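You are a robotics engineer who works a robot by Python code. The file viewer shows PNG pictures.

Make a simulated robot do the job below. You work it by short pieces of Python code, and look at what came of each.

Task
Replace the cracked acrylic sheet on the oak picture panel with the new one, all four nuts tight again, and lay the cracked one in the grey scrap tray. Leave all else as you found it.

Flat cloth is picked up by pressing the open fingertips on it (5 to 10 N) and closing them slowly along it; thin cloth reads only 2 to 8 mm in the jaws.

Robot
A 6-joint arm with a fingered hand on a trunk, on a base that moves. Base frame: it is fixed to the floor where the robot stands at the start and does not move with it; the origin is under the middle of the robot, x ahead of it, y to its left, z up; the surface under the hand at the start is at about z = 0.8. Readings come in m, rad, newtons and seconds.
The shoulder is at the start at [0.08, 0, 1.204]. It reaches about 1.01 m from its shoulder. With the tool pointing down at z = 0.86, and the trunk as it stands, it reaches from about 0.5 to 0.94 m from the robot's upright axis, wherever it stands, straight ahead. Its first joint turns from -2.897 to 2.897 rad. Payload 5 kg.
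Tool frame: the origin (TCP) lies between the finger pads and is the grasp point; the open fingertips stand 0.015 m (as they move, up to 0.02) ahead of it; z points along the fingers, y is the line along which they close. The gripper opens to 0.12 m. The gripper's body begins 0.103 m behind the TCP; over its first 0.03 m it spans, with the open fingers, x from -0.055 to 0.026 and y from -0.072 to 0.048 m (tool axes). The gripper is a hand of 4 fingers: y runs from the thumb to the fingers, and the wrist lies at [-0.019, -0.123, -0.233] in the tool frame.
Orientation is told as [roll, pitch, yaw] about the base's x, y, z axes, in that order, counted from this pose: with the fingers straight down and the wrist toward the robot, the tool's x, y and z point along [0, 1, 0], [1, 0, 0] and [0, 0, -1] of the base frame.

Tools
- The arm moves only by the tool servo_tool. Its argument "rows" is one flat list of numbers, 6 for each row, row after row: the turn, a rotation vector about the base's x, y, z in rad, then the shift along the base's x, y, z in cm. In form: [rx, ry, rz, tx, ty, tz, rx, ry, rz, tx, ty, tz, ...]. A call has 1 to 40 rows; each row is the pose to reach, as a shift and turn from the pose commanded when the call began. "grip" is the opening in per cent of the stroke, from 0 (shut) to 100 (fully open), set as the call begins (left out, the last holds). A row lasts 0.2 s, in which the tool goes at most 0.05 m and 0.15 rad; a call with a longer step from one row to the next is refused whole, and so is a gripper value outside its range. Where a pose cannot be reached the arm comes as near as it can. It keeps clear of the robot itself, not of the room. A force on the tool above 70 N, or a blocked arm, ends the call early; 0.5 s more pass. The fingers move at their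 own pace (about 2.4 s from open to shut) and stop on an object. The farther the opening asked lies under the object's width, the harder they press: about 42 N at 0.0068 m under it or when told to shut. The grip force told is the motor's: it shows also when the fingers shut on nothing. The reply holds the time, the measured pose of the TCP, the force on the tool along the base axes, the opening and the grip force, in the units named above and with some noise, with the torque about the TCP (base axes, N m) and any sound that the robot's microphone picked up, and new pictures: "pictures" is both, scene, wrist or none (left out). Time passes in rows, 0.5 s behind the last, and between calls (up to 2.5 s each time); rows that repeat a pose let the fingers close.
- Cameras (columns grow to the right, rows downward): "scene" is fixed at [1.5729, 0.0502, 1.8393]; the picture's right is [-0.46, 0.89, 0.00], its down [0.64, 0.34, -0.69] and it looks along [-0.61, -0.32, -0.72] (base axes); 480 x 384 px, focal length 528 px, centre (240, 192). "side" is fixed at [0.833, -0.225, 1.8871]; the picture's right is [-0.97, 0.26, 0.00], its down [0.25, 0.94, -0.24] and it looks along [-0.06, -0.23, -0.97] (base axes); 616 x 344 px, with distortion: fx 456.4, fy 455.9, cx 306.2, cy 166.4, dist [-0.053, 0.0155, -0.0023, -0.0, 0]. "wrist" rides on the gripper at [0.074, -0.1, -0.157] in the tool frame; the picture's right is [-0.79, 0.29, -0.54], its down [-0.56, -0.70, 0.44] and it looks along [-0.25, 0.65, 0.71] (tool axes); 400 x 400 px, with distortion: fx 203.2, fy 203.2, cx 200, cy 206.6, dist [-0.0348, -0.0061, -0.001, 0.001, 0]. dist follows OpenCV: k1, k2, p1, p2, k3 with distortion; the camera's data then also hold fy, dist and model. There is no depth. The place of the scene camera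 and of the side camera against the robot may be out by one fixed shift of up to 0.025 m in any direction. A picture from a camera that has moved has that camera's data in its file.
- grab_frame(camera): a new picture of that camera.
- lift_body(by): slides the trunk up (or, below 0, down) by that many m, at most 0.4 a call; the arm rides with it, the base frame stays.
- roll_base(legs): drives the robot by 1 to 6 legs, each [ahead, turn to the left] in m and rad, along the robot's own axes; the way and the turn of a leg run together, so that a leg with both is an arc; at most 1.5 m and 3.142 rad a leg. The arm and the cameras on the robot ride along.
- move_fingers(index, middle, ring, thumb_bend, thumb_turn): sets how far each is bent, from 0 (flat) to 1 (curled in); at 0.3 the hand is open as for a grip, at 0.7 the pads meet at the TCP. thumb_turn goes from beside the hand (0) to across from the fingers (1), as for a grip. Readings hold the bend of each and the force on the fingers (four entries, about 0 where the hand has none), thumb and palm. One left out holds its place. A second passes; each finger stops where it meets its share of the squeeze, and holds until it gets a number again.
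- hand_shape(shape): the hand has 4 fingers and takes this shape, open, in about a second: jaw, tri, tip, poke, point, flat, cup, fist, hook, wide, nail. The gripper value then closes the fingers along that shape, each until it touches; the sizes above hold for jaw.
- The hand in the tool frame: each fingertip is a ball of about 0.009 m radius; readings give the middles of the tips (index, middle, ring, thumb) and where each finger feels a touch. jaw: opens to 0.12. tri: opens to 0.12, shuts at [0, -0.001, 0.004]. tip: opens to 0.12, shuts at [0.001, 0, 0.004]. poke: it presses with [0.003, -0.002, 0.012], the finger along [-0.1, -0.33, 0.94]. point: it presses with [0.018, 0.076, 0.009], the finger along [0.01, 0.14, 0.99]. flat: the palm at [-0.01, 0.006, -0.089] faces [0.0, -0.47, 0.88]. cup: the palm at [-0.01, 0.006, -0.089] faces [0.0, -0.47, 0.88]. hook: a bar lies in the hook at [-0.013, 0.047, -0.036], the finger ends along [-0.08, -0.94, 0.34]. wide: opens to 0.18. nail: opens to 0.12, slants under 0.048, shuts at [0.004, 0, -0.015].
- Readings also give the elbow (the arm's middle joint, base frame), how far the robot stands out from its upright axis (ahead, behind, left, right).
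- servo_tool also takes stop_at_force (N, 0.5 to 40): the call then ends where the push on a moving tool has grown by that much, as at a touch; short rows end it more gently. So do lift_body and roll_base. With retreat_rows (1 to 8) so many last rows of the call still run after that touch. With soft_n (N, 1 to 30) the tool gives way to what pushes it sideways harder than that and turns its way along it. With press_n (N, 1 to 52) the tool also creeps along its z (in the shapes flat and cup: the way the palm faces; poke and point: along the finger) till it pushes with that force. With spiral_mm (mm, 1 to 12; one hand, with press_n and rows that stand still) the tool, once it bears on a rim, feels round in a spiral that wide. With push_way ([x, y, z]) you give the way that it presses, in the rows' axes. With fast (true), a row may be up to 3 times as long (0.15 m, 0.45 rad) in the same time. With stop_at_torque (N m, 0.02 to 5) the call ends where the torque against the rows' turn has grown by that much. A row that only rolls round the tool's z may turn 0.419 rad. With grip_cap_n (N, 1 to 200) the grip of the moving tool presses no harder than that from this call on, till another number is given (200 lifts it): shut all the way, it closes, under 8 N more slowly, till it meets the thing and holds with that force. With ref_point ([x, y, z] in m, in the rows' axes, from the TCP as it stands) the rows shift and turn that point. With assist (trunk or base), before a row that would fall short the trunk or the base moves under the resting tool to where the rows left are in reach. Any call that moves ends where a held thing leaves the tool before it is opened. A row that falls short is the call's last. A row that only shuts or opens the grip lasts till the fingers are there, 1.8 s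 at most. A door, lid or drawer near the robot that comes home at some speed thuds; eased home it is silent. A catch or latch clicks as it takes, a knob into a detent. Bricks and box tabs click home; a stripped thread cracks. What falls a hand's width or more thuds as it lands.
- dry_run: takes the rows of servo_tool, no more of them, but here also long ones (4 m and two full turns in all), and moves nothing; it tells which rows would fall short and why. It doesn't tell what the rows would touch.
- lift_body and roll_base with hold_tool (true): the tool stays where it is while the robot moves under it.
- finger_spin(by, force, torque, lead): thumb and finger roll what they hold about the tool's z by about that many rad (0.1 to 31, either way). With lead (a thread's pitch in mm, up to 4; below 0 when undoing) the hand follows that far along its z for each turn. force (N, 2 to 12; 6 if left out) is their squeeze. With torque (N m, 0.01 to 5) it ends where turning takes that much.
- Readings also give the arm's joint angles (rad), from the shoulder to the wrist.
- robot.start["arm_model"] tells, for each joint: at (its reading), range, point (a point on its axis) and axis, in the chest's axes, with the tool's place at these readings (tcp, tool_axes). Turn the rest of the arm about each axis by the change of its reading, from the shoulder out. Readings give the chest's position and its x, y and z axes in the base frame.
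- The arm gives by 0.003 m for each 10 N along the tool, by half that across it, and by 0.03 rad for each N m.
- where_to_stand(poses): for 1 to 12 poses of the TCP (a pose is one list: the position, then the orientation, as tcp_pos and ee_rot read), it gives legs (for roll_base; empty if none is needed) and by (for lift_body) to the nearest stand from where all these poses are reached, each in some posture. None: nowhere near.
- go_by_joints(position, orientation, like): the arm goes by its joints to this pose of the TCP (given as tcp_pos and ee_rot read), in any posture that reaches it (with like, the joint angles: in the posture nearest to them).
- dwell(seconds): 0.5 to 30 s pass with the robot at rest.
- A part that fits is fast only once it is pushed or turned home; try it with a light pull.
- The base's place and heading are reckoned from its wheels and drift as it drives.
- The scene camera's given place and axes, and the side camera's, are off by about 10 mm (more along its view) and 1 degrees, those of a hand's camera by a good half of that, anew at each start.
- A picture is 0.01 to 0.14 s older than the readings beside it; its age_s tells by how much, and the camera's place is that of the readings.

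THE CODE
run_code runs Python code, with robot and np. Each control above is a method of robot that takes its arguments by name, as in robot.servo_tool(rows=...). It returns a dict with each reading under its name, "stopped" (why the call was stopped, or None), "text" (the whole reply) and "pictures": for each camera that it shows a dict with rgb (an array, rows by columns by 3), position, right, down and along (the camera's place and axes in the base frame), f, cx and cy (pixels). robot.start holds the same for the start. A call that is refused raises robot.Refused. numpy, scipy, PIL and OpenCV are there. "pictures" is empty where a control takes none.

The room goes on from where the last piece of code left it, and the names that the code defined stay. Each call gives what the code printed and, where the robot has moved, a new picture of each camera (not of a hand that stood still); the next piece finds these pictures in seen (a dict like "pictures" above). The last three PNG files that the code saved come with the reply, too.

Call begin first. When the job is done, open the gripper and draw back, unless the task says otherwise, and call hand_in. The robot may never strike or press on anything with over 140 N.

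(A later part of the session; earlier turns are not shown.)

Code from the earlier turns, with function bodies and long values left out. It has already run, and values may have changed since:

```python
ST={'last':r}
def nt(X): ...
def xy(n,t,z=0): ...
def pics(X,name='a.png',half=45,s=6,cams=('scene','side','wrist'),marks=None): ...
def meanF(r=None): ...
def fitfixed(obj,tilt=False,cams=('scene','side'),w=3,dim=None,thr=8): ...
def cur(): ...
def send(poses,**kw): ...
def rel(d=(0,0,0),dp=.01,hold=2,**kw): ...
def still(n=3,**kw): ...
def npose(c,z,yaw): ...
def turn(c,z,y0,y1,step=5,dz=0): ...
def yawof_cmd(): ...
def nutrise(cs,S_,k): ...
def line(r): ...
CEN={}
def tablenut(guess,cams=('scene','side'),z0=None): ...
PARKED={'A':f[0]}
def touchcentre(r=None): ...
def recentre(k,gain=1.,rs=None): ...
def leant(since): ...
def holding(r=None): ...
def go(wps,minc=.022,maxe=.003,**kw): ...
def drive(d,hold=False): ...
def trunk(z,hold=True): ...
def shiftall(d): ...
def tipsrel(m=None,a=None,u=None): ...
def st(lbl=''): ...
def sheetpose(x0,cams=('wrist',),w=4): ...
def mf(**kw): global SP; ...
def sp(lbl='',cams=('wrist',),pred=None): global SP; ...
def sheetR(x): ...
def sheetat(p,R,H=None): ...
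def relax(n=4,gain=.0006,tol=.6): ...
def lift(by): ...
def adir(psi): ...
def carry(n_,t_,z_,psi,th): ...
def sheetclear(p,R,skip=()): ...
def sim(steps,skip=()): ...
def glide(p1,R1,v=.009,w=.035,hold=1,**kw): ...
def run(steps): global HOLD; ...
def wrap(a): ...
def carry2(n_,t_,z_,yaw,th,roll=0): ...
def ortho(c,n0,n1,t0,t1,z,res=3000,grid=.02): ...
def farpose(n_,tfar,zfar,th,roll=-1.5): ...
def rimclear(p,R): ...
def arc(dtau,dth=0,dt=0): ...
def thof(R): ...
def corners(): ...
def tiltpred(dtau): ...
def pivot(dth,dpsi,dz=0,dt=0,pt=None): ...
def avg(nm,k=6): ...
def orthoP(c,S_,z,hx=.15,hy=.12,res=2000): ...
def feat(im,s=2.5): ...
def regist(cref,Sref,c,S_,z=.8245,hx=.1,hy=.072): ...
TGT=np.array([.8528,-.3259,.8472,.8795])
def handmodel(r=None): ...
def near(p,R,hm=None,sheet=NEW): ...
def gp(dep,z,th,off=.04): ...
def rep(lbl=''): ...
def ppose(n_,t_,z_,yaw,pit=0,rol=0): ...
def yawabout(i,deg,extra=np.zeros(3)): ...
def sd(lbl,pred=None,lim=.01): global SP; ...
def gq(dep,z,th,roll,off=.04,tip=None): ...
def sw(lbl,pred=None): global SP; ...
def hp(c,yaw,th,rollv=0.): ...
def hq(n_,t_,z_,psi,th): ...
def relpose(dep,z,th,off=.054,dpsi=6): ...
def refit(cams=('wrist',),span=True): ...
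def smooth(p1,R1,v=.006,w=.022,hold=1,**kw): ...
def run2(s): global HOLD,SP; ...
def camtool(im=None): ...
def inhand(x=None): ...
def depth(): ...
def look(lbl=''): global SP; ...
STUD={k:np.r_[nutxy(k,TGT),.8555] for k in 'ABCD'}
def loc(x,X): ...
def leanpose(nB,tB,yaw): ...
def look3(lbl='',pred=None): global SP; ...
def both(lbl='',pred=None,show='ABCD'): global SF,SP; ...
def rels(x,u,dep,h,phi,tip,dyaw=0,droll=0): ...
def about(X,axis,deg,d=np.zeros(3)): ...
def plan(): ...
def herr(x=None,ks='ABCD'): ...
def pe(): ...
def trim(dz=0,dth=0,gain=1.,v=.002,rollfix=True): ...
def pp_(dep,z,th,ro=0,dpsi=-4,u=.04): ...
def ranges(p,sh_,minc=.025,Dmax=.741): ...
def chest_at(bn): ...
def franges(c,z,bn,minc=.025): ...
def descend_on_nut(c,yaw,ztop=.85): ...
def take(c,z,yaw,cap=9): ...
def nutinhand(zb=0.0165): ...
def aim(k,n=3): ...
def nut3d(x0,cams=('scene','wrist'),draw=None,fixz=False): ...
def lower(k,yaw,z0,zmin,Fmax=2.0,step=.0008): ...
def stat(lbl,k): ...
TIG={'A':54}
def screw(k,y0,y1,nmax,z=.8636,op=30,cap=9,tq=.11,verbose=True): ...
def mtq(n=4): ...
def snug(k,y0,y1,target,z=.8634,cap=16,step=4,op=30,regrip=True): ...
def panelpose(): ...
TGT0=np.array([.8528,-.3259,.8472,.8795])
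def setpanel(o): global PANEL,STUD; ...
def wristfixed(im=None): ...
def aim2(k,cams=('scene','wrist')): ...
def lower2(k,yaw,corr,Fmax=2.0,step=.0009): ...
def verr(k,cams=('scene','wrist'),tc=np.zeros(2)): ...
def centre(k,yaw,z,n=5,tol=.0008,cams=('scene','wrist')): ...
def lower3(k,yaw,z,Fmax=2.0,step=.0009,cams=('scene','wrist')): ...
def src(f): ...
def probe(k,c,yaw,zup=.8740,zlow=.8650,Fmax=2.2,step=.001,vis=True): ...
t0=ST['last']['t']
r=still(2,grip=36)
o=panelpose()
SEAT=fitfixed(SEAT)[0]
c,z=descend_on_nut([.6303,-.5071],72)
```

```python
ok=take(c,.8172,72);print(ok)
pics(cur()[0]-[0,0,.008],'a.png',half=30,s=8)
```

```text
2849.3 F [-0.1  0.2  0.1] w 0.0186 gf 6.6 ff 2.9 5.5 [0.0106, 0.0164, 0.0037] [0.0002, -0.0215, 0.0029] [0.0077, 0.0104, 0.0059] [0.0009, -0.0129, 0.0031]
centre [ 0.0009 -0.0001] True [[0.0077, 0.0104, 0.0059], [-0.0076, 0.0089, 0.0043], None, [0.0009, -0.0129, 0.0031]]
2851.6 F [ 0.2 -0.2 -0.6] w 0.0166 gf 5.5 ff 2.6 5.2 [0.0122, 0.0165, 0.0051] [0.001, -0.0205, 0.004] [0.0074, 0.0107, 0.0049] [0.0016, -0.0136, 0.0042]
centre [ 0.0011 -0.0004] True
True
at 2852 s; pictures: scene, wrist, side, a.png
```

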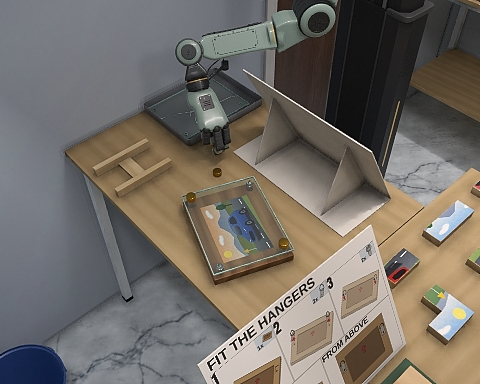

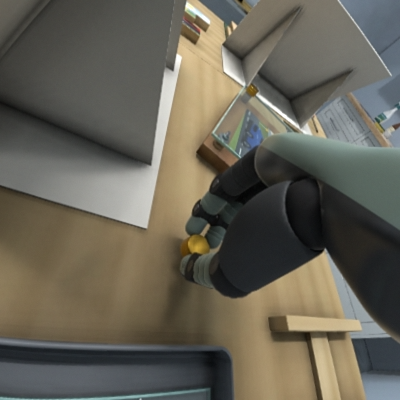

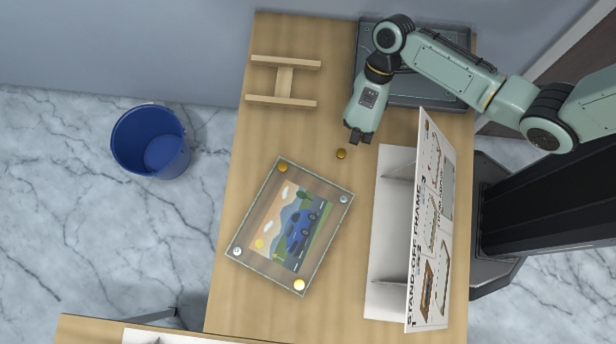

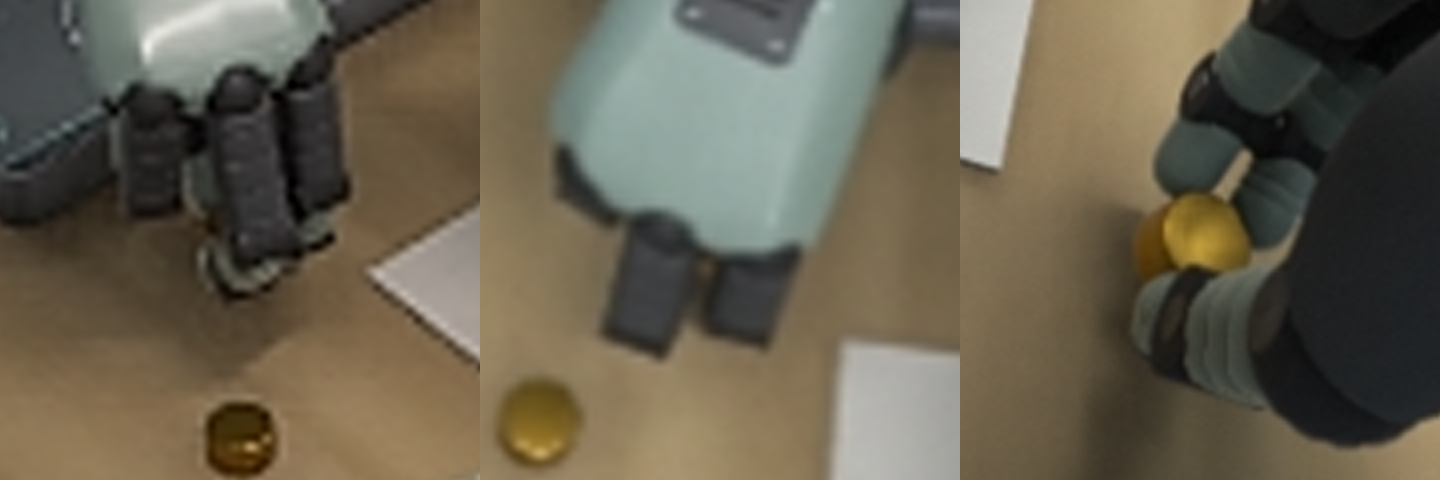

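```python
t0=ST['last']['t']
print(franges(STUD['D'],.864,.327))
CEN['D']=STUD['D'][:2].copy()
r=go([npose(PARKED['A'],.872,72),npose(xy(.90,-.26,0),.888,75),npose(xy(.955,-.21,0),.902,68),npose(xy(.975,-.06,0),.90,60),npose(CEN['D'],.888,48),npose(CEN['D'],.880,48)],dp=.012,dr=.05)
line(r);print(leant(t0),r['joint angles'])
aim2('D')
```

```text
[(-36, 60)]
route True {'card': (0.037, 'fore'), 'card2': (0.168, 'hand'), 'table': (0.055, 'tip'), 'wall': (0.154, 'wrist')}
2864.5 F [-0.3  0.2 -0.4] w 0.0166 gf 5.7 ff 2.9 5.8 [0.0122, 0.0165, 0.0051] [0.0007, -0.02, 0.0038] [0.0069, 0.0098, 0.0051] [0.0012, -0.0127, 0.0044]
False [-0.265, 0.545, 0.0, 0.785, 0.476, -0.834, -0.834]
fit (array([ 0.853 , -0.325 ,  0.8469,  0.8641]), [51], 0.04) tc [ 0.4 -0.3] cam-cmd [-1.3 -1.4 -0.6] tilt [0.06 0.21] 
  nut-stud by wrist+touch [-1.9 -3.2  7.4] by silhouettes [-2.4 -2.3  7.2] ([7, 16], 0.29)
at 2866 s; pictures: scene, wrist, side, a.png
```

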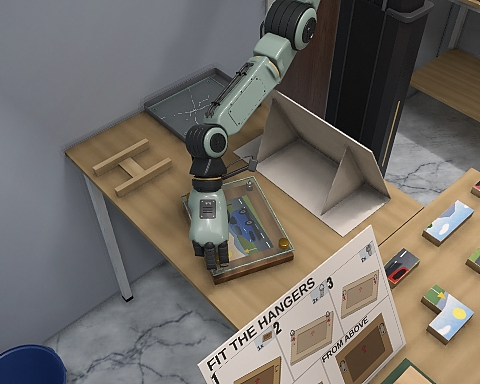

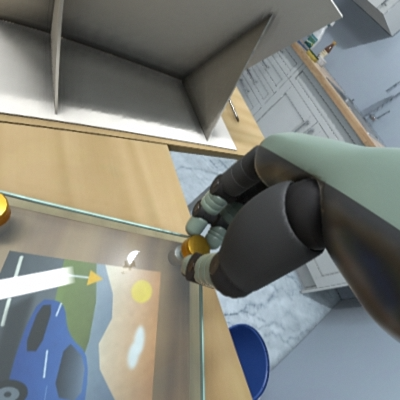

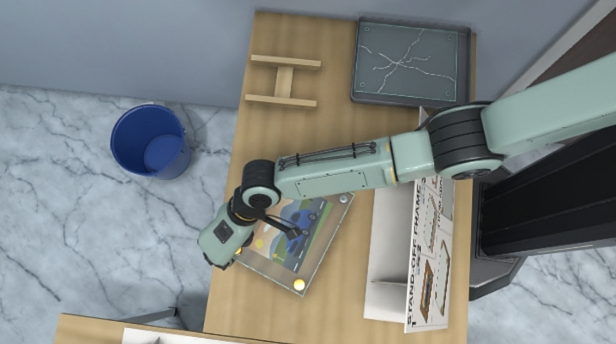

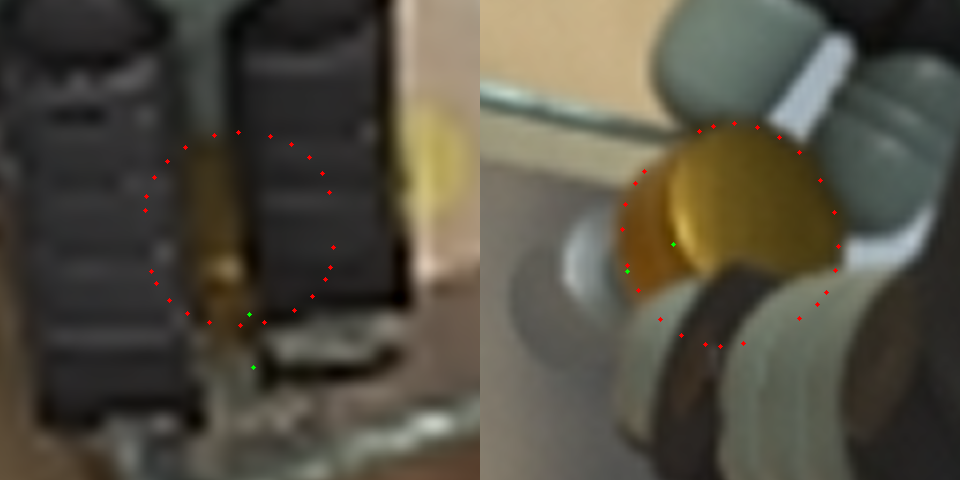

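```python
CEN['D']=CEN['D']+[.0018,.0024]
r=send([npose(CEN['D'],.880,48)]+turn(CEN['D'],.880,48,12,4)+[npose(CEN['D'],.878,12)]*3);line(r)
aim2('D')
```

```text
2868.4 F [ 0.1 -0.1 -0.8] w 0.0157 gf 6.7 ff 3.7 6.2 [0.0113, 0.0163, 0.0047] [0.0, -0.0196, 0.0033] [0.0074, 0.0102, 0.0051] [0.0014, -0.0123, 0.0036]
fit (array([ 0.8529, -0.3232,  0.848 ,  0.8656]), [54], 0.04) tc [ 1.7 -0.4] cam-cmd [ 0.4  0.3 -0.9] tilt [ 0.41 -0.02] 
  nut-stud by wrist+touch [1.1 1.5 4. ] by silhouettes [-0.   2.1  4.8] ([13, 15], 0.22)
at 2869 s; pictures: scene, wrist, side, a.png
```

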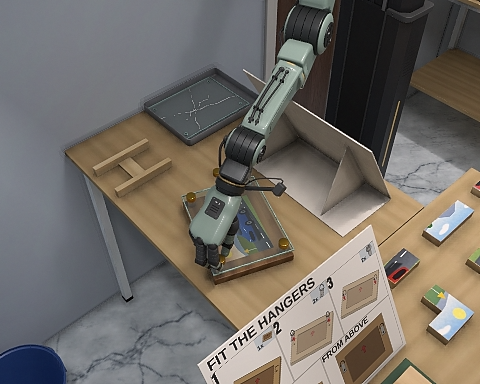

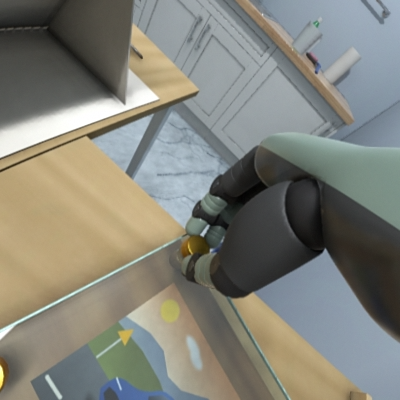

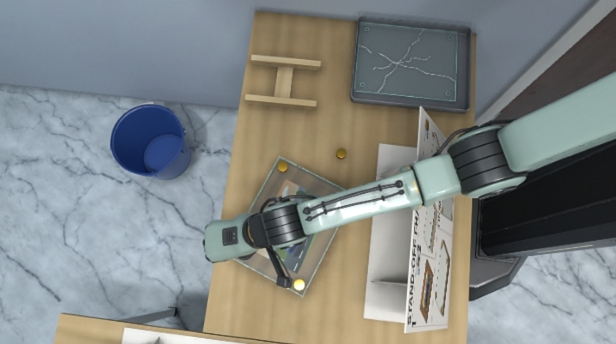

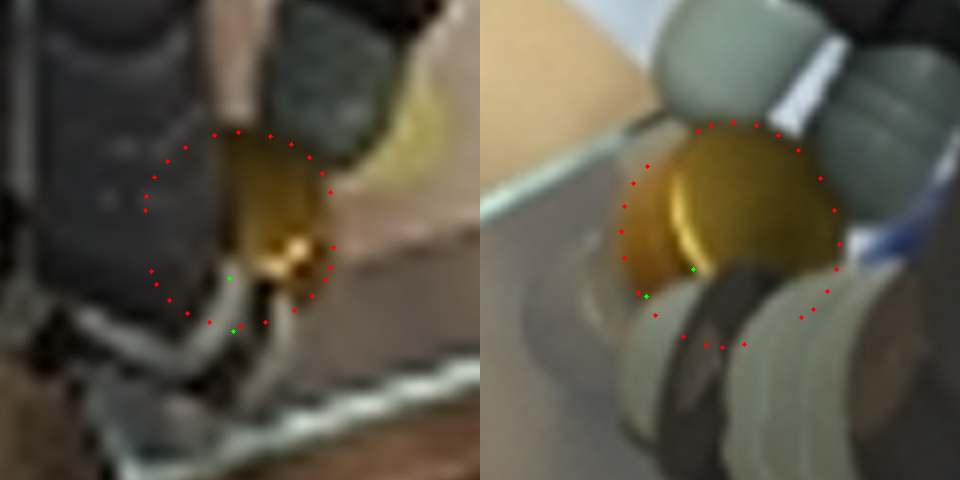

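```python
CEN['D']=CEN['D']-[.0003,.0012]
e=centre('D',12,.8765,n=3)
z,ez=lower3('D',12,.8765,Fmax=2.4);print(z,ez,CEN['D'])
```

```text
centre [ 3.9 -4.  -1.3] [ 0.2 -0.5  3.4] True [ 0.1 -0.2 -0.8]
centre [-5.6  3.9  8.2] [-2.8  3.   3.5] True [-0.2 -0.1 -0.4]
centre [ 2.2 -0.6  4.6] [2.2 0.6 4.1] True [ 0.3 -0.1 -0.6]
z 0.8756 F [ 0.1  0.2 -0.1] err [ 0.7 -0.5  2.6] [0.3 0.3 2.7] True ff [3.3, 3.2] 5.6 tc [ 0.9 -0.6] tz [0.0049, 0.0046, 0.0039]
z 0.8747 F [-0.   0.1 -0.7] err [ 4.2 -3.9 -3.8] [-0.2 -0.4  1.6] True ff [3.1, 3.1] 5.5 tc [ 0.2 -0.4] tz [0.0048, 0.0042, 0.0042]
z 0.8738 F [ 0.1 -0.2 -0.9] err [ 4.1 -4.3 -3.9] [-0.5 -0.6  1.3] True ff [3.4, 3.2] 5.7 tc [-0.2  0.4] tz [0.0049, 0.0041, 0.0036]
z 0.8729 F [-0.3  0.3  0.1] err [ 2.7 -2.8 -2.9] [-0.1 -0.7 -0.5] True ff [3.5, 3.2] 5.7 tc [0.5 0.2] tz [0.0049, 0.004, 0.0041]
z 0.8720 F [-0.4  0.  -0.2] err [ 2.8 -2.8 -3.4] [-0.1  0.   0.1] True ff [4.1, 2.8] 6.0 tc [ 1.  -0.3] tz [0.0049, 0.0049, 0.0046]
z 0.8711 F [ 0.6  0.3 -0.3] err [-0.3 -1.2 -1.3] [-0.7 -0.3 -1.2] True ff [4.2, 2.9] 6.0 tc [ 1.4 -0.5] tz [0.0053, 0.0043, 0.0032]
z 0.8702 F [0.8 0.2 1.1] err [ 5.  -4.5 -8.6] [ 0.1 -0.2 -2. ] True ff [4.3, 3.0] 6.0 tc [1.  0.2] tz [0.0057, 0.0041, 0.0028]
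0.8701999999999999 -0.008638942220675294 [ 0.9866 -0.2911]
at 2877 s; pictures: scene, wrist, side
```

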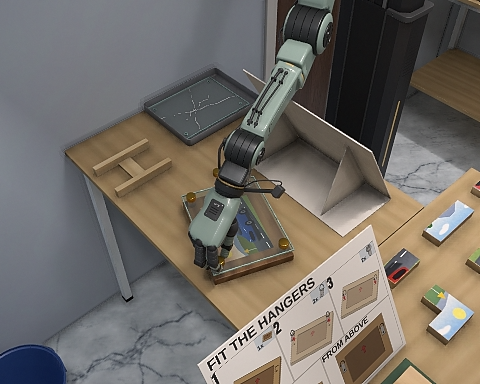

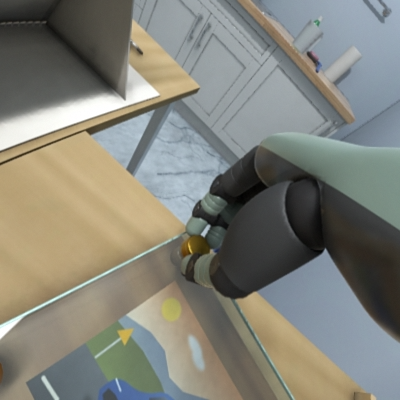

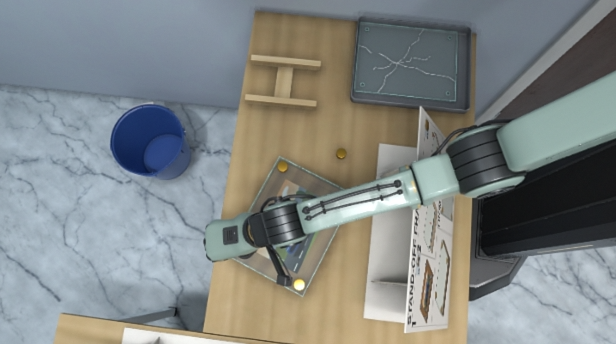

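```python
def feel(k,yaw,z,zlow=.8648,Fmax=2.6,step=.0008):
    while z>zlow:
        z-=step;r=send([npose(CEN[k],z,yaw)]*3);F=meanF();tc=touchcentre(r);e,e1,e2,ok=verr(k,('scene','wrist'),.5*tc if tc is not None else np.zeros(2))
        print('z %.4f'%z,'F',F.round(1),'tcp',r['tcp_pos'],'err',(e1*1e3).round(1),(e2*1e3).round(1),'tz',[t[2] for t in (r.get('touch') or []) if t])
        if F[2]>Fmax or np.linalg.norm(F[:2])>3 or not holding(r): break
    return z
z=feel('D',12,.8702)
```

```text
z 0.8694 F [ 1.   0.3 -0.3] tcp [0.9862, -0.2906, 0.8682] err [ 0.1 -0.7 -2.7] [ 0.  -0.  -3.2] tz [0.0054, 0.0047, 0.0039]
z 0.8686 F [ 0.6  0.5 -0.5] tcp [0.9862, -0.2913, 0.8681] err [ 2.4 -2.  -6.1] [ 0.1  0.1 -3.8] tz [0.0053, 0.0041, 0.0036]
z 0.8678 F [ 1.1  1.  -0.4] tcp [0.9859, -0.2915, 0.868] err [ 1.7 -1.9 -5.7] [ 0.   0.3 -3.7] tz [0.0058, 0.0045, 0.0045]
z 0.8670 F [1.  0.8 0.6] tcp [0.9864, -0.2913, 0.8652] err [  4.7  -3.4 -11.3] [ 0.3  0.  -5.3] tz [0.0049, 0.0058, 0.0035]
z 0.8662 F [1.1 1.  0.6] tcp [0.9864, -0.2913, 0.8652] err [ 0.1 -0.1 -4.6] [ 0.2  0.2 -5.1] tz [0.0049, 0.0046, 0.0037]
z 0.8654 F [-0.2  0.5  2.5] tcp [0.9864, -0.2914, 0.8648] err [  4.8  -3.4 -11.7] [ 0.8  0.3 -5.5] tz [0.0049, 0.0046, 0.0028]
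z 0.8646 F [0.7 1.3 3.8] tcp [0.9863, -0.2915, 0.8647] err [  4.5  -3.5 -11.7] [ 0.8  0.2 -5.4] tz [0.005, 0.0037, 0.003]
at 2883 s; pictures: scene, wrist, side
```

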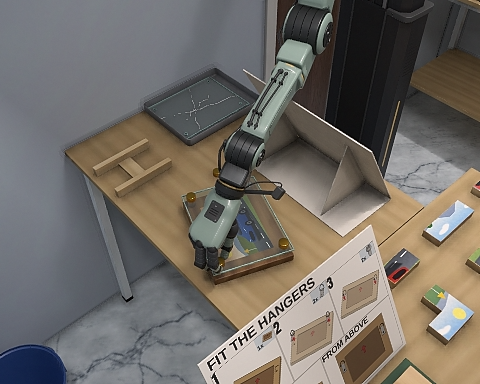

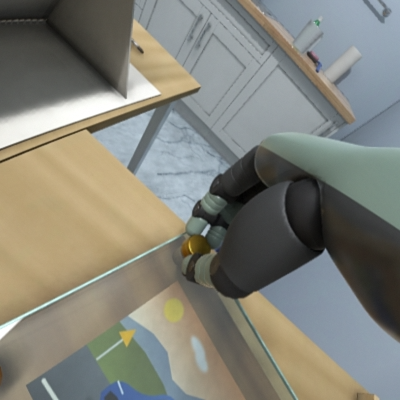

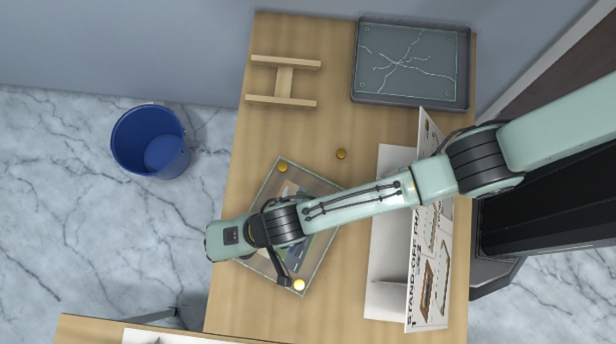

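```python
t0=ST['last']['t']
z=.8650
r=send([npose(CEN['D'],z,12)]+turn(CEN['D'],z,12,-28,4),stop_at_torque=.2);line(r);print(r['wrist_torque'],yawof_cmd())
r=send([npose(CEN['D'],z,-28)]*3);line(r)
for dz in (.001,.002,.003,.004,.005):
    r=send([npose(CEN['D'],z+dz,-28)]*3);print(dz,meanF().round(1),r['tcp_pos'],[t[2] for t in r['touch'] if t])
    if meanF()[2]<-3.3: break
r=send([npose(CEN['D'],z,-28)]*3);line(r);print(touchcentre(r),leant(t0))
pics(STUD['D'],'a.png',half=30,s=8)
```

```text
2885.4 F [-0.6  1.6  3.7] w 0.0171 gf 9.4 ff 4.8 9.1 [0.0123, 0.0152, 0.0046] [0.0004, -0.0203, 0.0024] [0.0075, 0.0104, 0.0057] [0.0008, -0.0132, 0.0023]
[-0.03, 0.01, 0.04] -28.26067918716293
2886.0 F [-1.8  1.1  3.9] w 0.0172 gf 9.2 ff 4.3 9.2 [0.0123, 0.0152, 0.0046] [0.0004, -0.0203, 0.0024] [0.0086, 0.0087, 0.0036] [0.0001, -0.0136, 0.0025]
0.001 [-1.4  2.1  2. ] [0.9862, -0.2894, 0.8652] [0.0048, 0.0052, 0.0038]
0.002 [-0.9  2.8  0. ] [0.986, -0.2895, 0.8655] [0.0046, 0.0044, 0.0028]
0.003 [-0.1  2.9 -2.2] [0.9861, -0.2917, 0.8649] [0.0052, 0.0053, 0.0031]
0.004 [ 0.4  3.5 -2.5] [0.9861, -0.2918, 0.865] [0.0048, 0.0045, 0.0031]
0.005 [ 0.7  2.2 -4.7] [0.9861, -0.2926, 0.8653] [0.0043, 0.0045, 0.0035]
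2890.2 F [-1.8  0.5  1.9] w 0.0162 gf 8.8 ff 4.0 8.7 [0.0118, 0.0155, 0.005] [0.0001, -0.0213, 0.0029] [0.0074, 0.0097, 0.0055] [0.0009, -0.0126, 0.0028]
[ 0.0009 -0.0005] False
at 2890 s; pictures: scene, wrist, side, a.png
```

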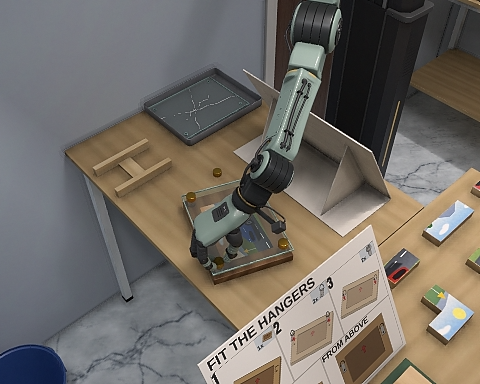

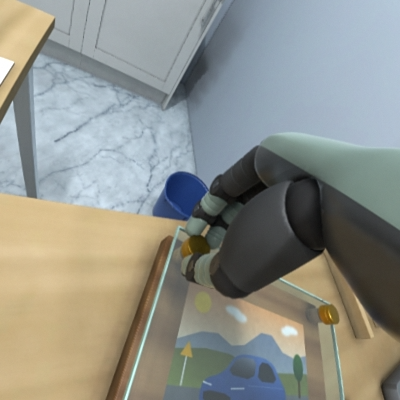

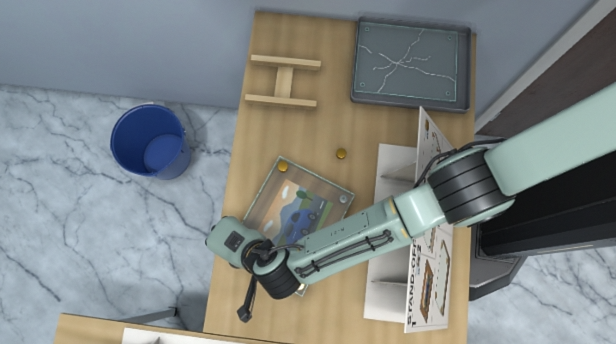

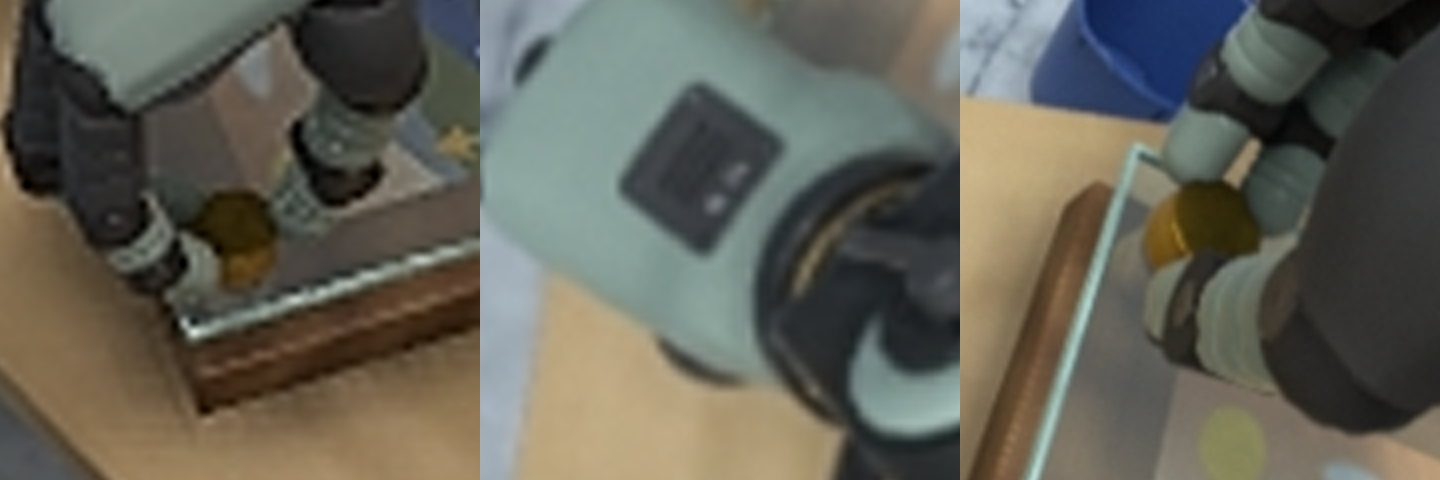

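```python
TIG['D']=40
CEN['D']=CEN['D']+[-.0002,.0004]
send([npose(CEN['D'],.8660,-28)]*2)
o=screw('D',48,-22,10,z=.8642)
print(o,TIG)
```

```text
110 F [ 1.4  0.1 -0.7] [1.8, 2.2, 0.1] Tz 0.01 0.04 ff [6.1, 2.4] 5.6 tc [1.4 1.3] [-0.3  0.7] tz [0.0058, 0.0033, 0.0042] [ 0.9864 -0.2907]
180 F [-2.7 -1.1  1.1] [-2.4, -1.9, 1.0] Tz 0.01 0.01 ff [3.4, 5.0] 8.2 tc [-0.   0.2] [-0.4  0.6] tz [0.004, 0.0047, 0.0037] [ 0.9867 -0.2906]
250 F [1.7 1.3 0.3] [3.8, -1.3, 0.8] Tz 0.01 0.02 ff [4.3, 6.7] 7.2 tc [-1.  -0.2] [-1.3  1.1] tz [0.0053, 0.0049, 0.005] [ 0.9866 -0.2907]
bad grip
2918.1 F [0.3 0.1 0.2] w 0.0163 gf 3.9 ff 1.8 0.2 [0.011, 0.0149, 0.0062] [0.0001, -0.0212, 0.0045] [0.0056, 0.0098, 0.0058] None
None {'A': 1619.3727259706031, 'C': 1621.3065368081407, 'D': 249.81713454265855}
at 2918 s; pictures: scene, wrist, side
```

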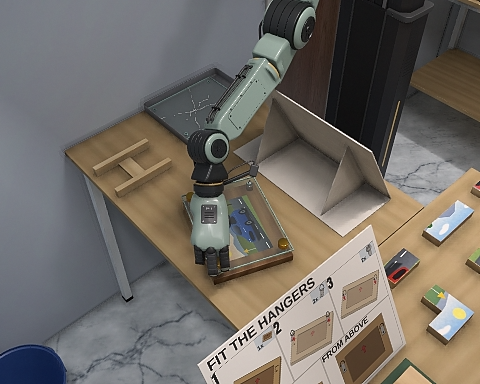

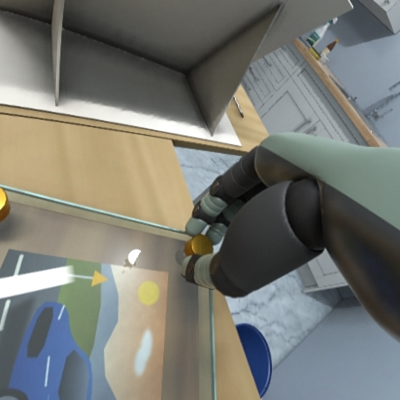

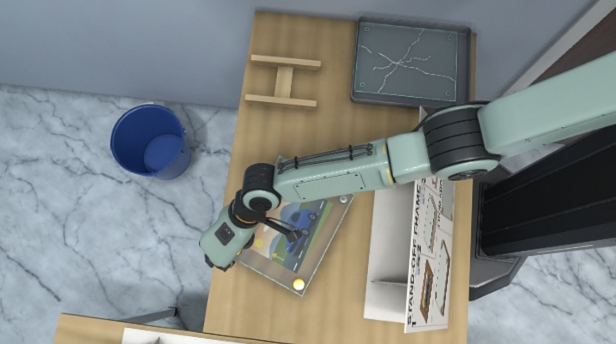

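```python
r=still(3);line(r);print(holding(r),touchcentre(r),r['touch'],r['tcp_pos'])
pics(STUD['D'],'a.png',half=30,s=8)
```

```text
2919.3 F [-0.3  1.   0. ] w 0.0166 gf 5.7 ff 2.4 5.1 [0.0116, 0.0153, 0.0057] [0.0006, -0.0192, 0.0025] [0.006, 0.0117, 0.0055] [-0.002, -0.0115, 0.0033]
True [-0.0017  0.0017] [[0.006, 0.0117, 0.0055], [-0.0075, 0.0131, 0.0049], None, [-0.002, -0.0115, 0.0033]] [0.9844, -0.2901, 0.8639]
at 2919 s; pictures: scene, wrist, side, a.png
```

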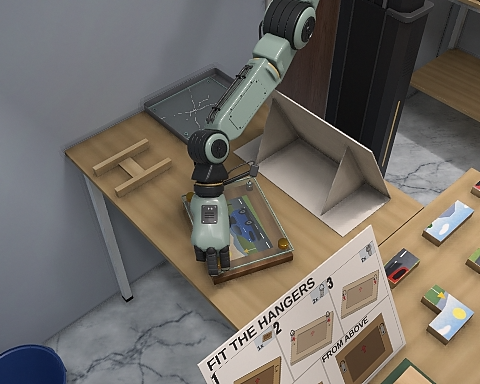

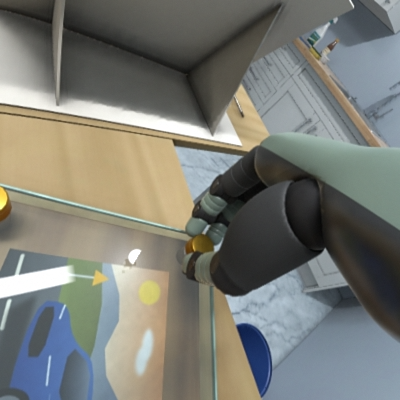

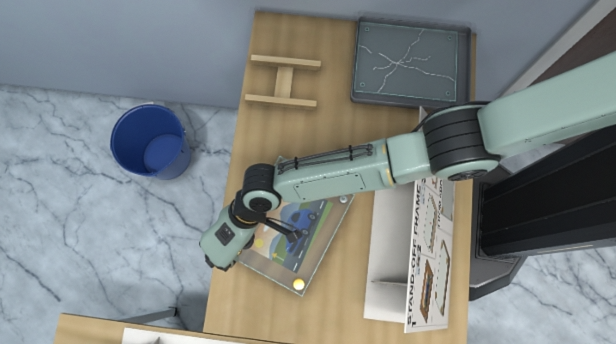

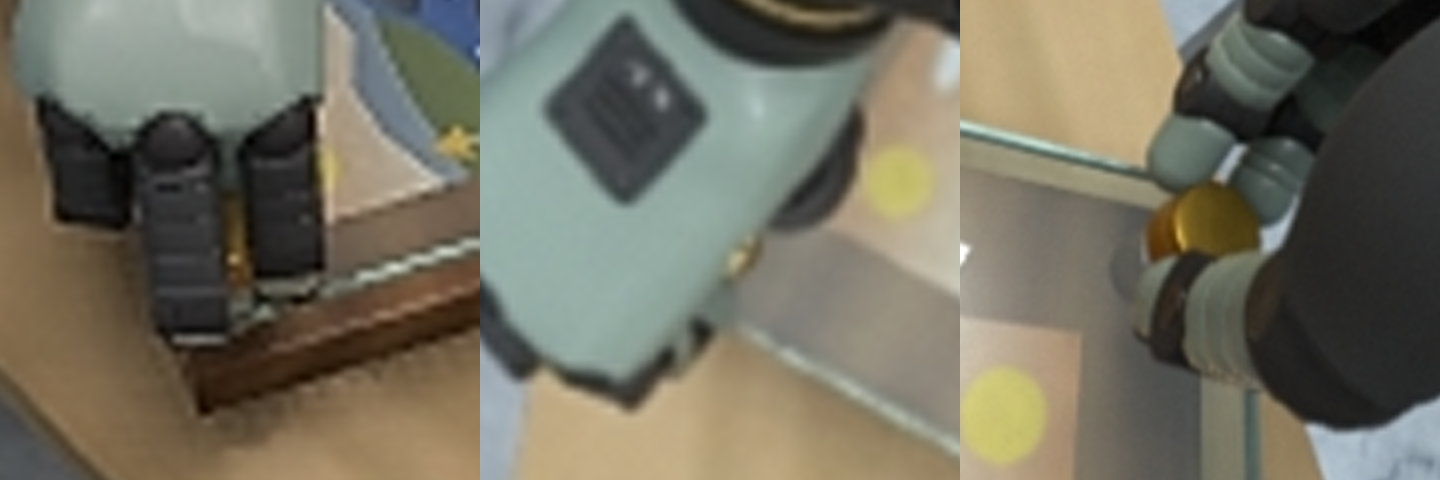

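```python
def screw(k,y0,y1,nmax,z=.8636,op=30,cap=9,tq=.11,verbose=True):
    tstart=ST['last']['t']
    for i in range(nmax):
        c=CEN[k];yn=yawof_cmd();yn+=360*round((y0-yn)/360)
        r=send([npose(c,z,yn)]*2+(turn(c,z,yn,y0,8) if abs(yn-y0)>.5 else [])+[npose(c,z,y0)]*1,grip=op)
        r1=still(1,grip=0,grip_cap_n=cap)
        if not holding(r1): r1=still(3)
        if not holding(r1): print('bad grip');line(r1);return None
        F1=np.array(r1['ft_force'])
        r=send(turn(c,z,y0,y1,6),stop_at_torque=tq);ye=yawof_cmd();ye+=360*round((y1-ye)/360);TIG[k]=TIG.get(k,0)+abs(ye-y0)
        tc1,tc2=touchcentre(r1),touchcentre(r)
        if verbose or r['stopped']: print(round(TIG[k]),'F',F1,r['ft_force'],'Tz',r1['wrist_torque'][2],r['wrist_torque'][2],'ff',r['finger forces'][:2],r['finger forces'][4],'tc',None if tc1 is None else (tc1*1e3).round(1),None if tc2 is None else (tc2*1e3).round(1),'tz',[t[2] for t in (r.get('touch') or []) if t],c.round(4))
        if leant(tstart): return None
        if r['stopped'] or r['wrist_torque'][2]>tq+.02: return True
        recentre(k,.4,[r1,r])
    still(2,grip=op);return False
o=screw('D',48,-22,11,z=.8638)
print(o,TIG)
```

```text
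320 F [-0.6  0.   0. ] [3.8, 3.9, 0.0] Tz 0.06 0.05 ff [6.3, 5.3] 8.4 tc [-1.9  1.1] [-1.6  2.6] tz [0.0062, 0.0057, 0.0044] [ 0.9863 -0.291 ]
390 F [ 0.2  0.3 -0.3] [-0.6, 2.9, 0.0] Tz 0.03 0.04 ff [4.4, 3.6] 8.7 tc [-0.7  3.9] [-0.   2.1] tz [0.0052, 0.0053, 0.0029] [ 0.9863 -0.2919]
460 F [2.6 1.6 0.6] [0.5, 1.0, 0.3] Tz 0.02 0.01 ff [3.3, 2.5] 4.5 tc [1.1 1.7] [0.9 0.3] tz [0.0047, 0.0053, 0.003] [ 0.9869 -0.2926]
530 F [2.  1.6 0.8] [3.6, -0.5, 0.2] Tz 0.01 0.01 ff [5.1, 4.1] 4.6 tc [0.4 0.6] [1.3 1. ] tz [0.005, 0.0049, 0.0036] [ 0.9873 -0.2925]
600 F [2.9 1.3 0.2] [2.7, 3.1, 0.2] Tz 0.0 0.02 ff [6.5, 2.1] 6.1 tc [-1.   2.1] [0.1 0.9] tz [0.0055, 0.0047, 0.0037] [ 0.9876 -0.2923]
670 F [ 0.8 -0.9  0.1] [-3.3, -0.7, -0.2] Tz -0.01 0.05 ff [2.7, 4.2] 7.7 tc [ 2.1 -0.3] [ 1.2 -0.5] tz [0.0039, 0.0042, 0.0021] [ 0.9878 -0.2927]
740 F [ 1.2  0.4 -0.5] [1.0, -3.0, 0.8] Tz 0.01 0.04 ff [4.8, 4.7] 6.4 tc [-1.3 -1.8] [-1.5 -1.4] tz [0.0049, 0.0053, 0.0026] [ 0.988 -0.292]
810 F [ 0.8  0.2 -0.3] [3.4, -1.7, 0.2] Tz -0.02 0.04 ff [5.0, 7.1] 6.8 tc [-2.1 -0.2] [-1.4  0.7] tz [0.0047, 0.005, 0.0024] [ 0.987  -0.2918]
880 F [ 1.5  1.1 -0.1] [6.2, 2.4, 0.0] Tz 0.0 0.02 ff [6.4, 4.8] 5.4 tc [-2.6  1.9] [-2.2  2.5] tz [0.0052, 0.0044, 0.0029] [ 0.9865 -0.2923]
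950 F [ 0.5  1.8 -0.3] [2.3, 2.0, -0.4] Tz 0.03 0.03 ff [4.4, 3.6] 6.3 tc [-0.2  4.5] [0.4 2.9] tz [0.0039, 0.0043, 0.003] [ 0.9863 -0.2935]
1020 F [-1.2 -0.1  0.2] [1.7, 3.0, -0.1] Tz 0.04 0.04 ff [4.0, 1.7] 5.4 tc [-1.1  2.2] [0.7 2.4] tz [0.0044, 0.0034, 0.0037] [ 0.9873 -0.2943]
False {'A': 1619.3727259706031, 'C': 1621.3065368081407, 'D': 1019.9869659652653}
at 2999 s; pictures: scene, wrist, side
```

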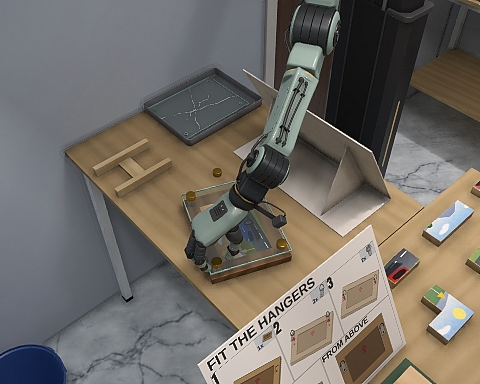

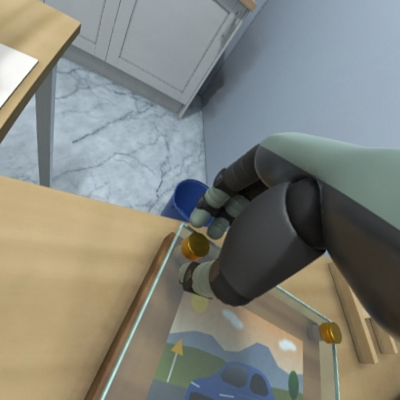

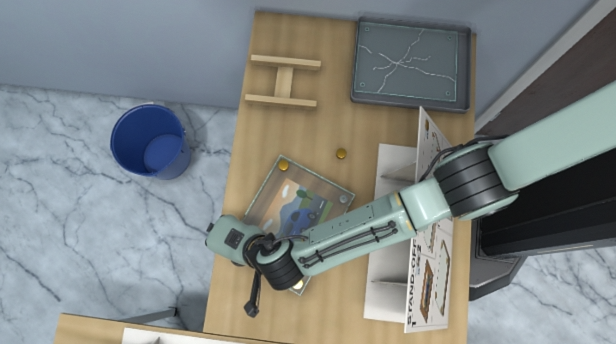

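```python
o=panelpose();print(TGT,TGT0)
setpanel(o);SEAT=fitfixed(SEAT,w=4)[0];SEAT=fitfixed(SEAT)[0];print(SEAT,STUD['D'],CEN['D'])
o=screw('D',32,-14,8,z=.8636)
print(o,TIG);panelpose()
```

```text
panel [ 0.854  -0.3265  0.8472  0.8349] [ 0.854  -0.3265  0.8472  0.8358]
[ 0.8534 -0.3232  0.8472  0.8597] [ 0.8528 -0.3259  0.8472  0.8795]
[ 0.8547 -0.327   0.8473  0.8355] [ 0.9868 -0.2988  0.8555] [ 0.9878 -0.2948]
1066 F [ 0.3 -0.1  1. ] [2.9, 3.1, -0.3] Tz -0.01 0.03 ff [6.2, 3.8] 8.3 tc [-1.   0.3] [-1.5  1.2] tz [0.005, 0.005, 0.0027] [ 0.9878 -0.2948]
1112 F [1.7 0.2 0.5] [0.7, 0.6, 0.5] Tz -0.04 0.01 ff [5.4, 3.5] 7.6 tc [-0.3  1.6] [-0.5  1.6] tz [0.0057, 0.0038, 0.0025] [ 0.9876 -0.2953]
1158 F [1.2 0.7 0.9] [1.2, 0.9, -0.1] Tz 0.01 0.02 ff [3.8, 4.1] 6.6 tc [-0.8  0.2] [-0.3  0.8] tz [0.0037, 0.0047, 0.0034] [ 0.9879 -0.2957]
1204 F [ 0.4 -0.1  0.5] [0.0, 0.9, -0.2] Tz 0.02 0.03 ff [3.0, 2.6] 5.2 tc [0.1 1.9] [0.6 1.3] tz [0.0053, 0.0043, 0.0042] [ 0.9877 -0.2959]
1250 F [-0.2  0.9  0.4] [1.0, -0.9, 0.8] Tz 0.01 0.03 ff [4.2, 2.9] 5.7 tc [ 0.7 -0.7] [0.2 0. ] tz [0.0051, 0.0046, 0.0033] [ 0.9882 -0.296 ]
1296 F [ 0.5  0.5 -0.9] [-1.0, -0.1, -0.6] Tz -0.04 0.01 ff [5.2, 3.7] 8.0 tc [-0.   0.1] [-0.1  1. ] tz [0.0051, 0.0041, 0.0025] [ 0.988  -0.2957]
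1342 F [-2.   1.   0.3] [-2.4, -1.9, -0.2] Tz 0.01 0.03 ff [3.7, 4.9] 9.2 tc [-1.2  1.2] [-1.3  0.4] tz [0.0039, 0.005, 0.0034] [ 0.988  -0.2957]
1388 F [-0.1  1.6 -0.5] [0.6, 2.0, 1.1] Tz 0.03 0.03 ff [3.4, 4.0] 6.0 tc [-0.7  2. ] [0.7 1.6] tz [0.005, 0.0053, 0.0035] [ 0.9878 -0.2962]
False {'A': 1619.3727259706031, 'C': 1621.3065368081407, 'D': 1388.0537982315345}
panel [ 0.8538 -0.3266  0.8472  0.8315] [ 0.8543 -0.3268  0.8472  0.8295]
at 3047 s; pictures: scene, wrist, side
```

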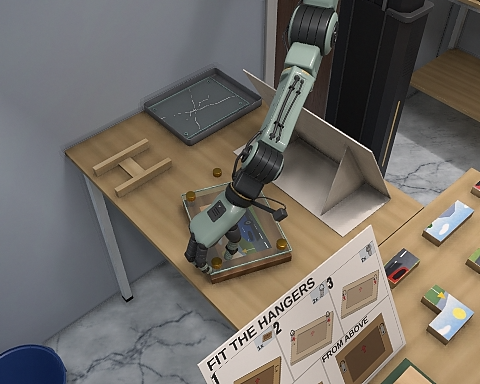

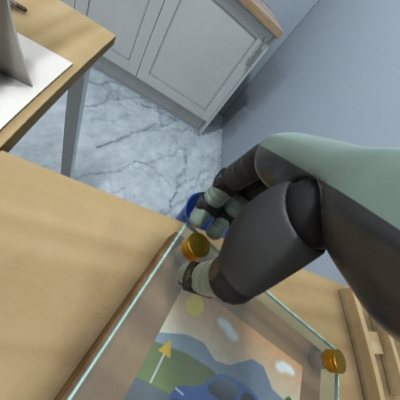

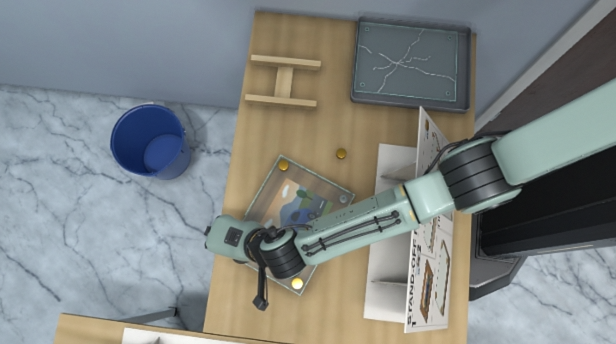

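```python
o=screw('D',32,-14,9,z=.8636)
print(o,TIG)
```

```text
1434 F [-0.3  0.4 -0.6] [-3.0, -0.3, 1.1] Tz -0.01 0.05 ff [3.2, 2.5] 6.9 tc [ 1.8 -0.1] [1.2 0.7] tz [0.0051, 0.0046, 0.0032] [ 0.9883 -0.2965]
1480 F [-0.2  0.8  0.1] [-0.8, -3.6, 0.5] Tz 0.02 0.01 ff [4.3, 5.0] 8.4 tc [ 0.1 -1.1] [ 1.2 -1.3] tz [0.005, 0.0053, 0.0045] [ 0.9885 -0.296 ]
1526 F [-0.2 -0.1  0.3] [1.3, -1.5, 0.4] Tz 0.0 0.02 ff [3.8, 5.4] 6.4 tc [-0.2 -0.6] [-1.6 -0. ] tz [0.0047, 0.0047, 0.0037] [ 0.9881 -0.2954]
1572 F [ 1.3 -0.9  0. ] [3.7, -1.4, -0.2] Tz 0.02 0.06 ff [5.1, 6.8] 6.5 tc [-1.8 -0.8] [-1.4 -0.1] tz [0.0044, 0.0043, 0.0046] [ 0.9877 -0.2955]
  >> 3076.1 stopped in row 7: the torque grew by the amount asked; the commanded pose is now the measured one
STOPPED stopped in row 7: the torque grew by the amount asked; the commanded pose is now the measured one
1607 F [ 0.1 -0.4  0.5] [-1.4, 1.6, 0.6] Tz 0.01 0.14 ff [8.0, 3.7] 8.5 tc [-2.6  2.8] [-1.3  3.1] tz [0.0051, 0.0036, 0.0042] [ 0.987  -0.2958]
True {'A': 1619.3727259706031, 'C': 1621.3065368081407, 'D': 1606.7366801094845}
at 3076 s; pictures: scene, wrist, side
```

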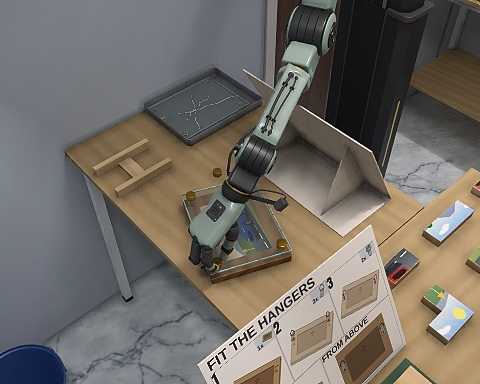

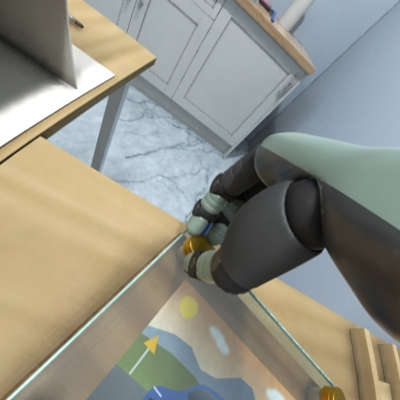

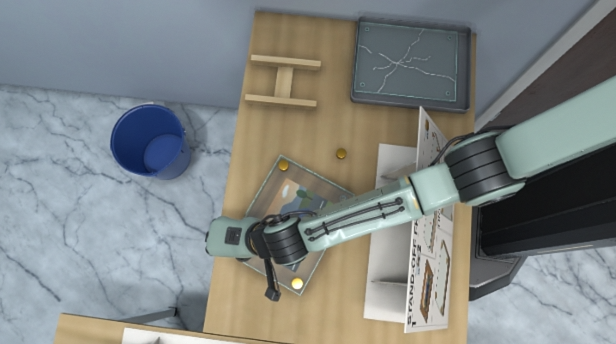

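```python
recentre('D',.5);print(CEN['D'])
SEAT=fitfixed(SEAT,w=4)[0]
print(snug('D',24,0,.16,z=.8634))
```

```text
[ 0.988  -0.2969]
start T -0.023 [0.5 0.6 0.7] [6.5, 4.4, 0.0, 0.1, 9.6]
turned 4 T 0.003 [0.  0.6 1.7] ff [6.3, 4.4] 10.1 tips [0.0122, 0.0133] [-0.0013, -0.0191] panel 0.01 deg
turned 8 T 0.083 [0.5 2.6 2.4] ff [10.4, 6.2] 14.5 tips [0.0122, 0.0133] [-0.0021, -0.019] panel -0.02 deg
turned 12 T 0.143 [0.6 3.3 2.7] ff [11.8, 6.2] 14.7 tips [0.0122, 0.0133] [-0.0012, -0.0188] panel -0.04 deg
turned 16 T 0.140 [-0.8  5.1  3.6] ff [13.3, 4.7] 15.9 tips [0.0123, 0.014] [0.0002, -0.019] panel -0.03 deg
turned 20 T 0.163 [0.4 5.6 6. ] ff [14.6, 5.2] 16.3 tips [0.0123, 0.014] [0.0002, -0.019] panel -0.04 deg
(4, np.float64(0.16333333333333333))
at 3090 s; pictures: scene, wrist, side
```

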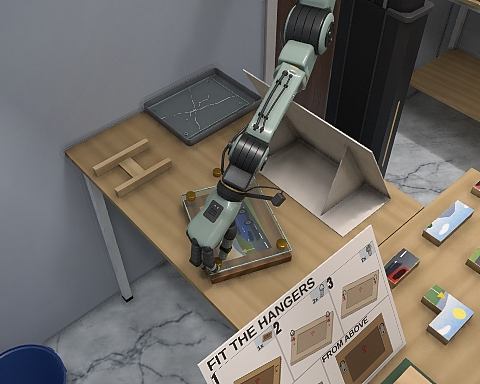

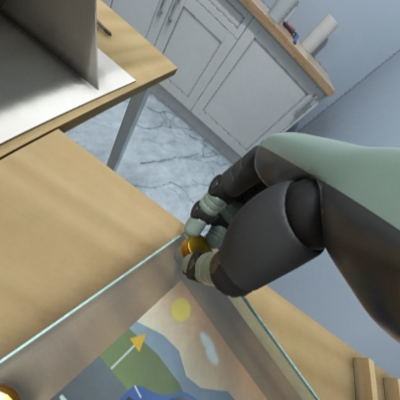

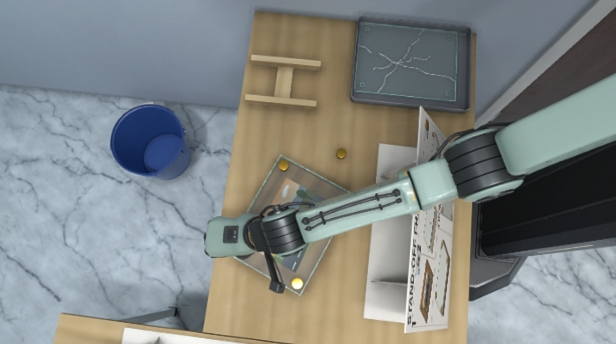

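```python
r=still(2,grip=33);line(r)
r=rel((0,0,.03),dp=.006);line(r)
o=panelpose();setpanel(o)
for k in 'ABCD': print(k,nt(STUD[k]))
for bn in (.327,.315,.305,.295,.285):
    print(bn,'pB',franges(PARKED['B'],.817,bn),franges(PARKED['B'],.885,bn),'B',franges(STUD['B'],.864,bn),franges(STUD['B'],.885,bn))
```

```text
3092.4 F [0.1 0.2 0.5] w 0.0412 gf 0.0 ff 0.0 0.0 [0.0104, 0.0296, 0.004] [0.0001, -0.0303, 0.0021] None None
3094.1 F [-0.2  0.3  0.3] w 0.041 gf 0.0 ff 0.1 0.1 [0.0104, 0.0296, 0.004] [0.0001, -0.0303, 0.0021] None None
panel [ 0.8542 -0.3263  0.8472  0.8363] [ 0.8542 -0.3266  0.8472  0.8325]
A [ 0.9458 -0.1491  0.8555]
B [ 0.7976 -0.0884  0.8555]
C [0.8813 0.1147 0.8555]
D [1.0289 0.0544 0.8555]
0.327 pB [(136, 160)] [(128, 128)] B [(156, 160)] []
0.315 pB [(132, 160)] [(116, 132)] B [(148, 172)] [(140, 144)]
0.305 pB [(124, 144)] [(112, 136)] B [(144, 180)] [(132, 148)]
0.295 pB [(120, 132)] [(104, 148)] B [(136, 180)] [(128, 156)]
0.285 pB [(116, 124)] [(92, 164)] B [(132, 180)] [(124, 164)]
at 3094 s; pictures: scene, wrist, side
```

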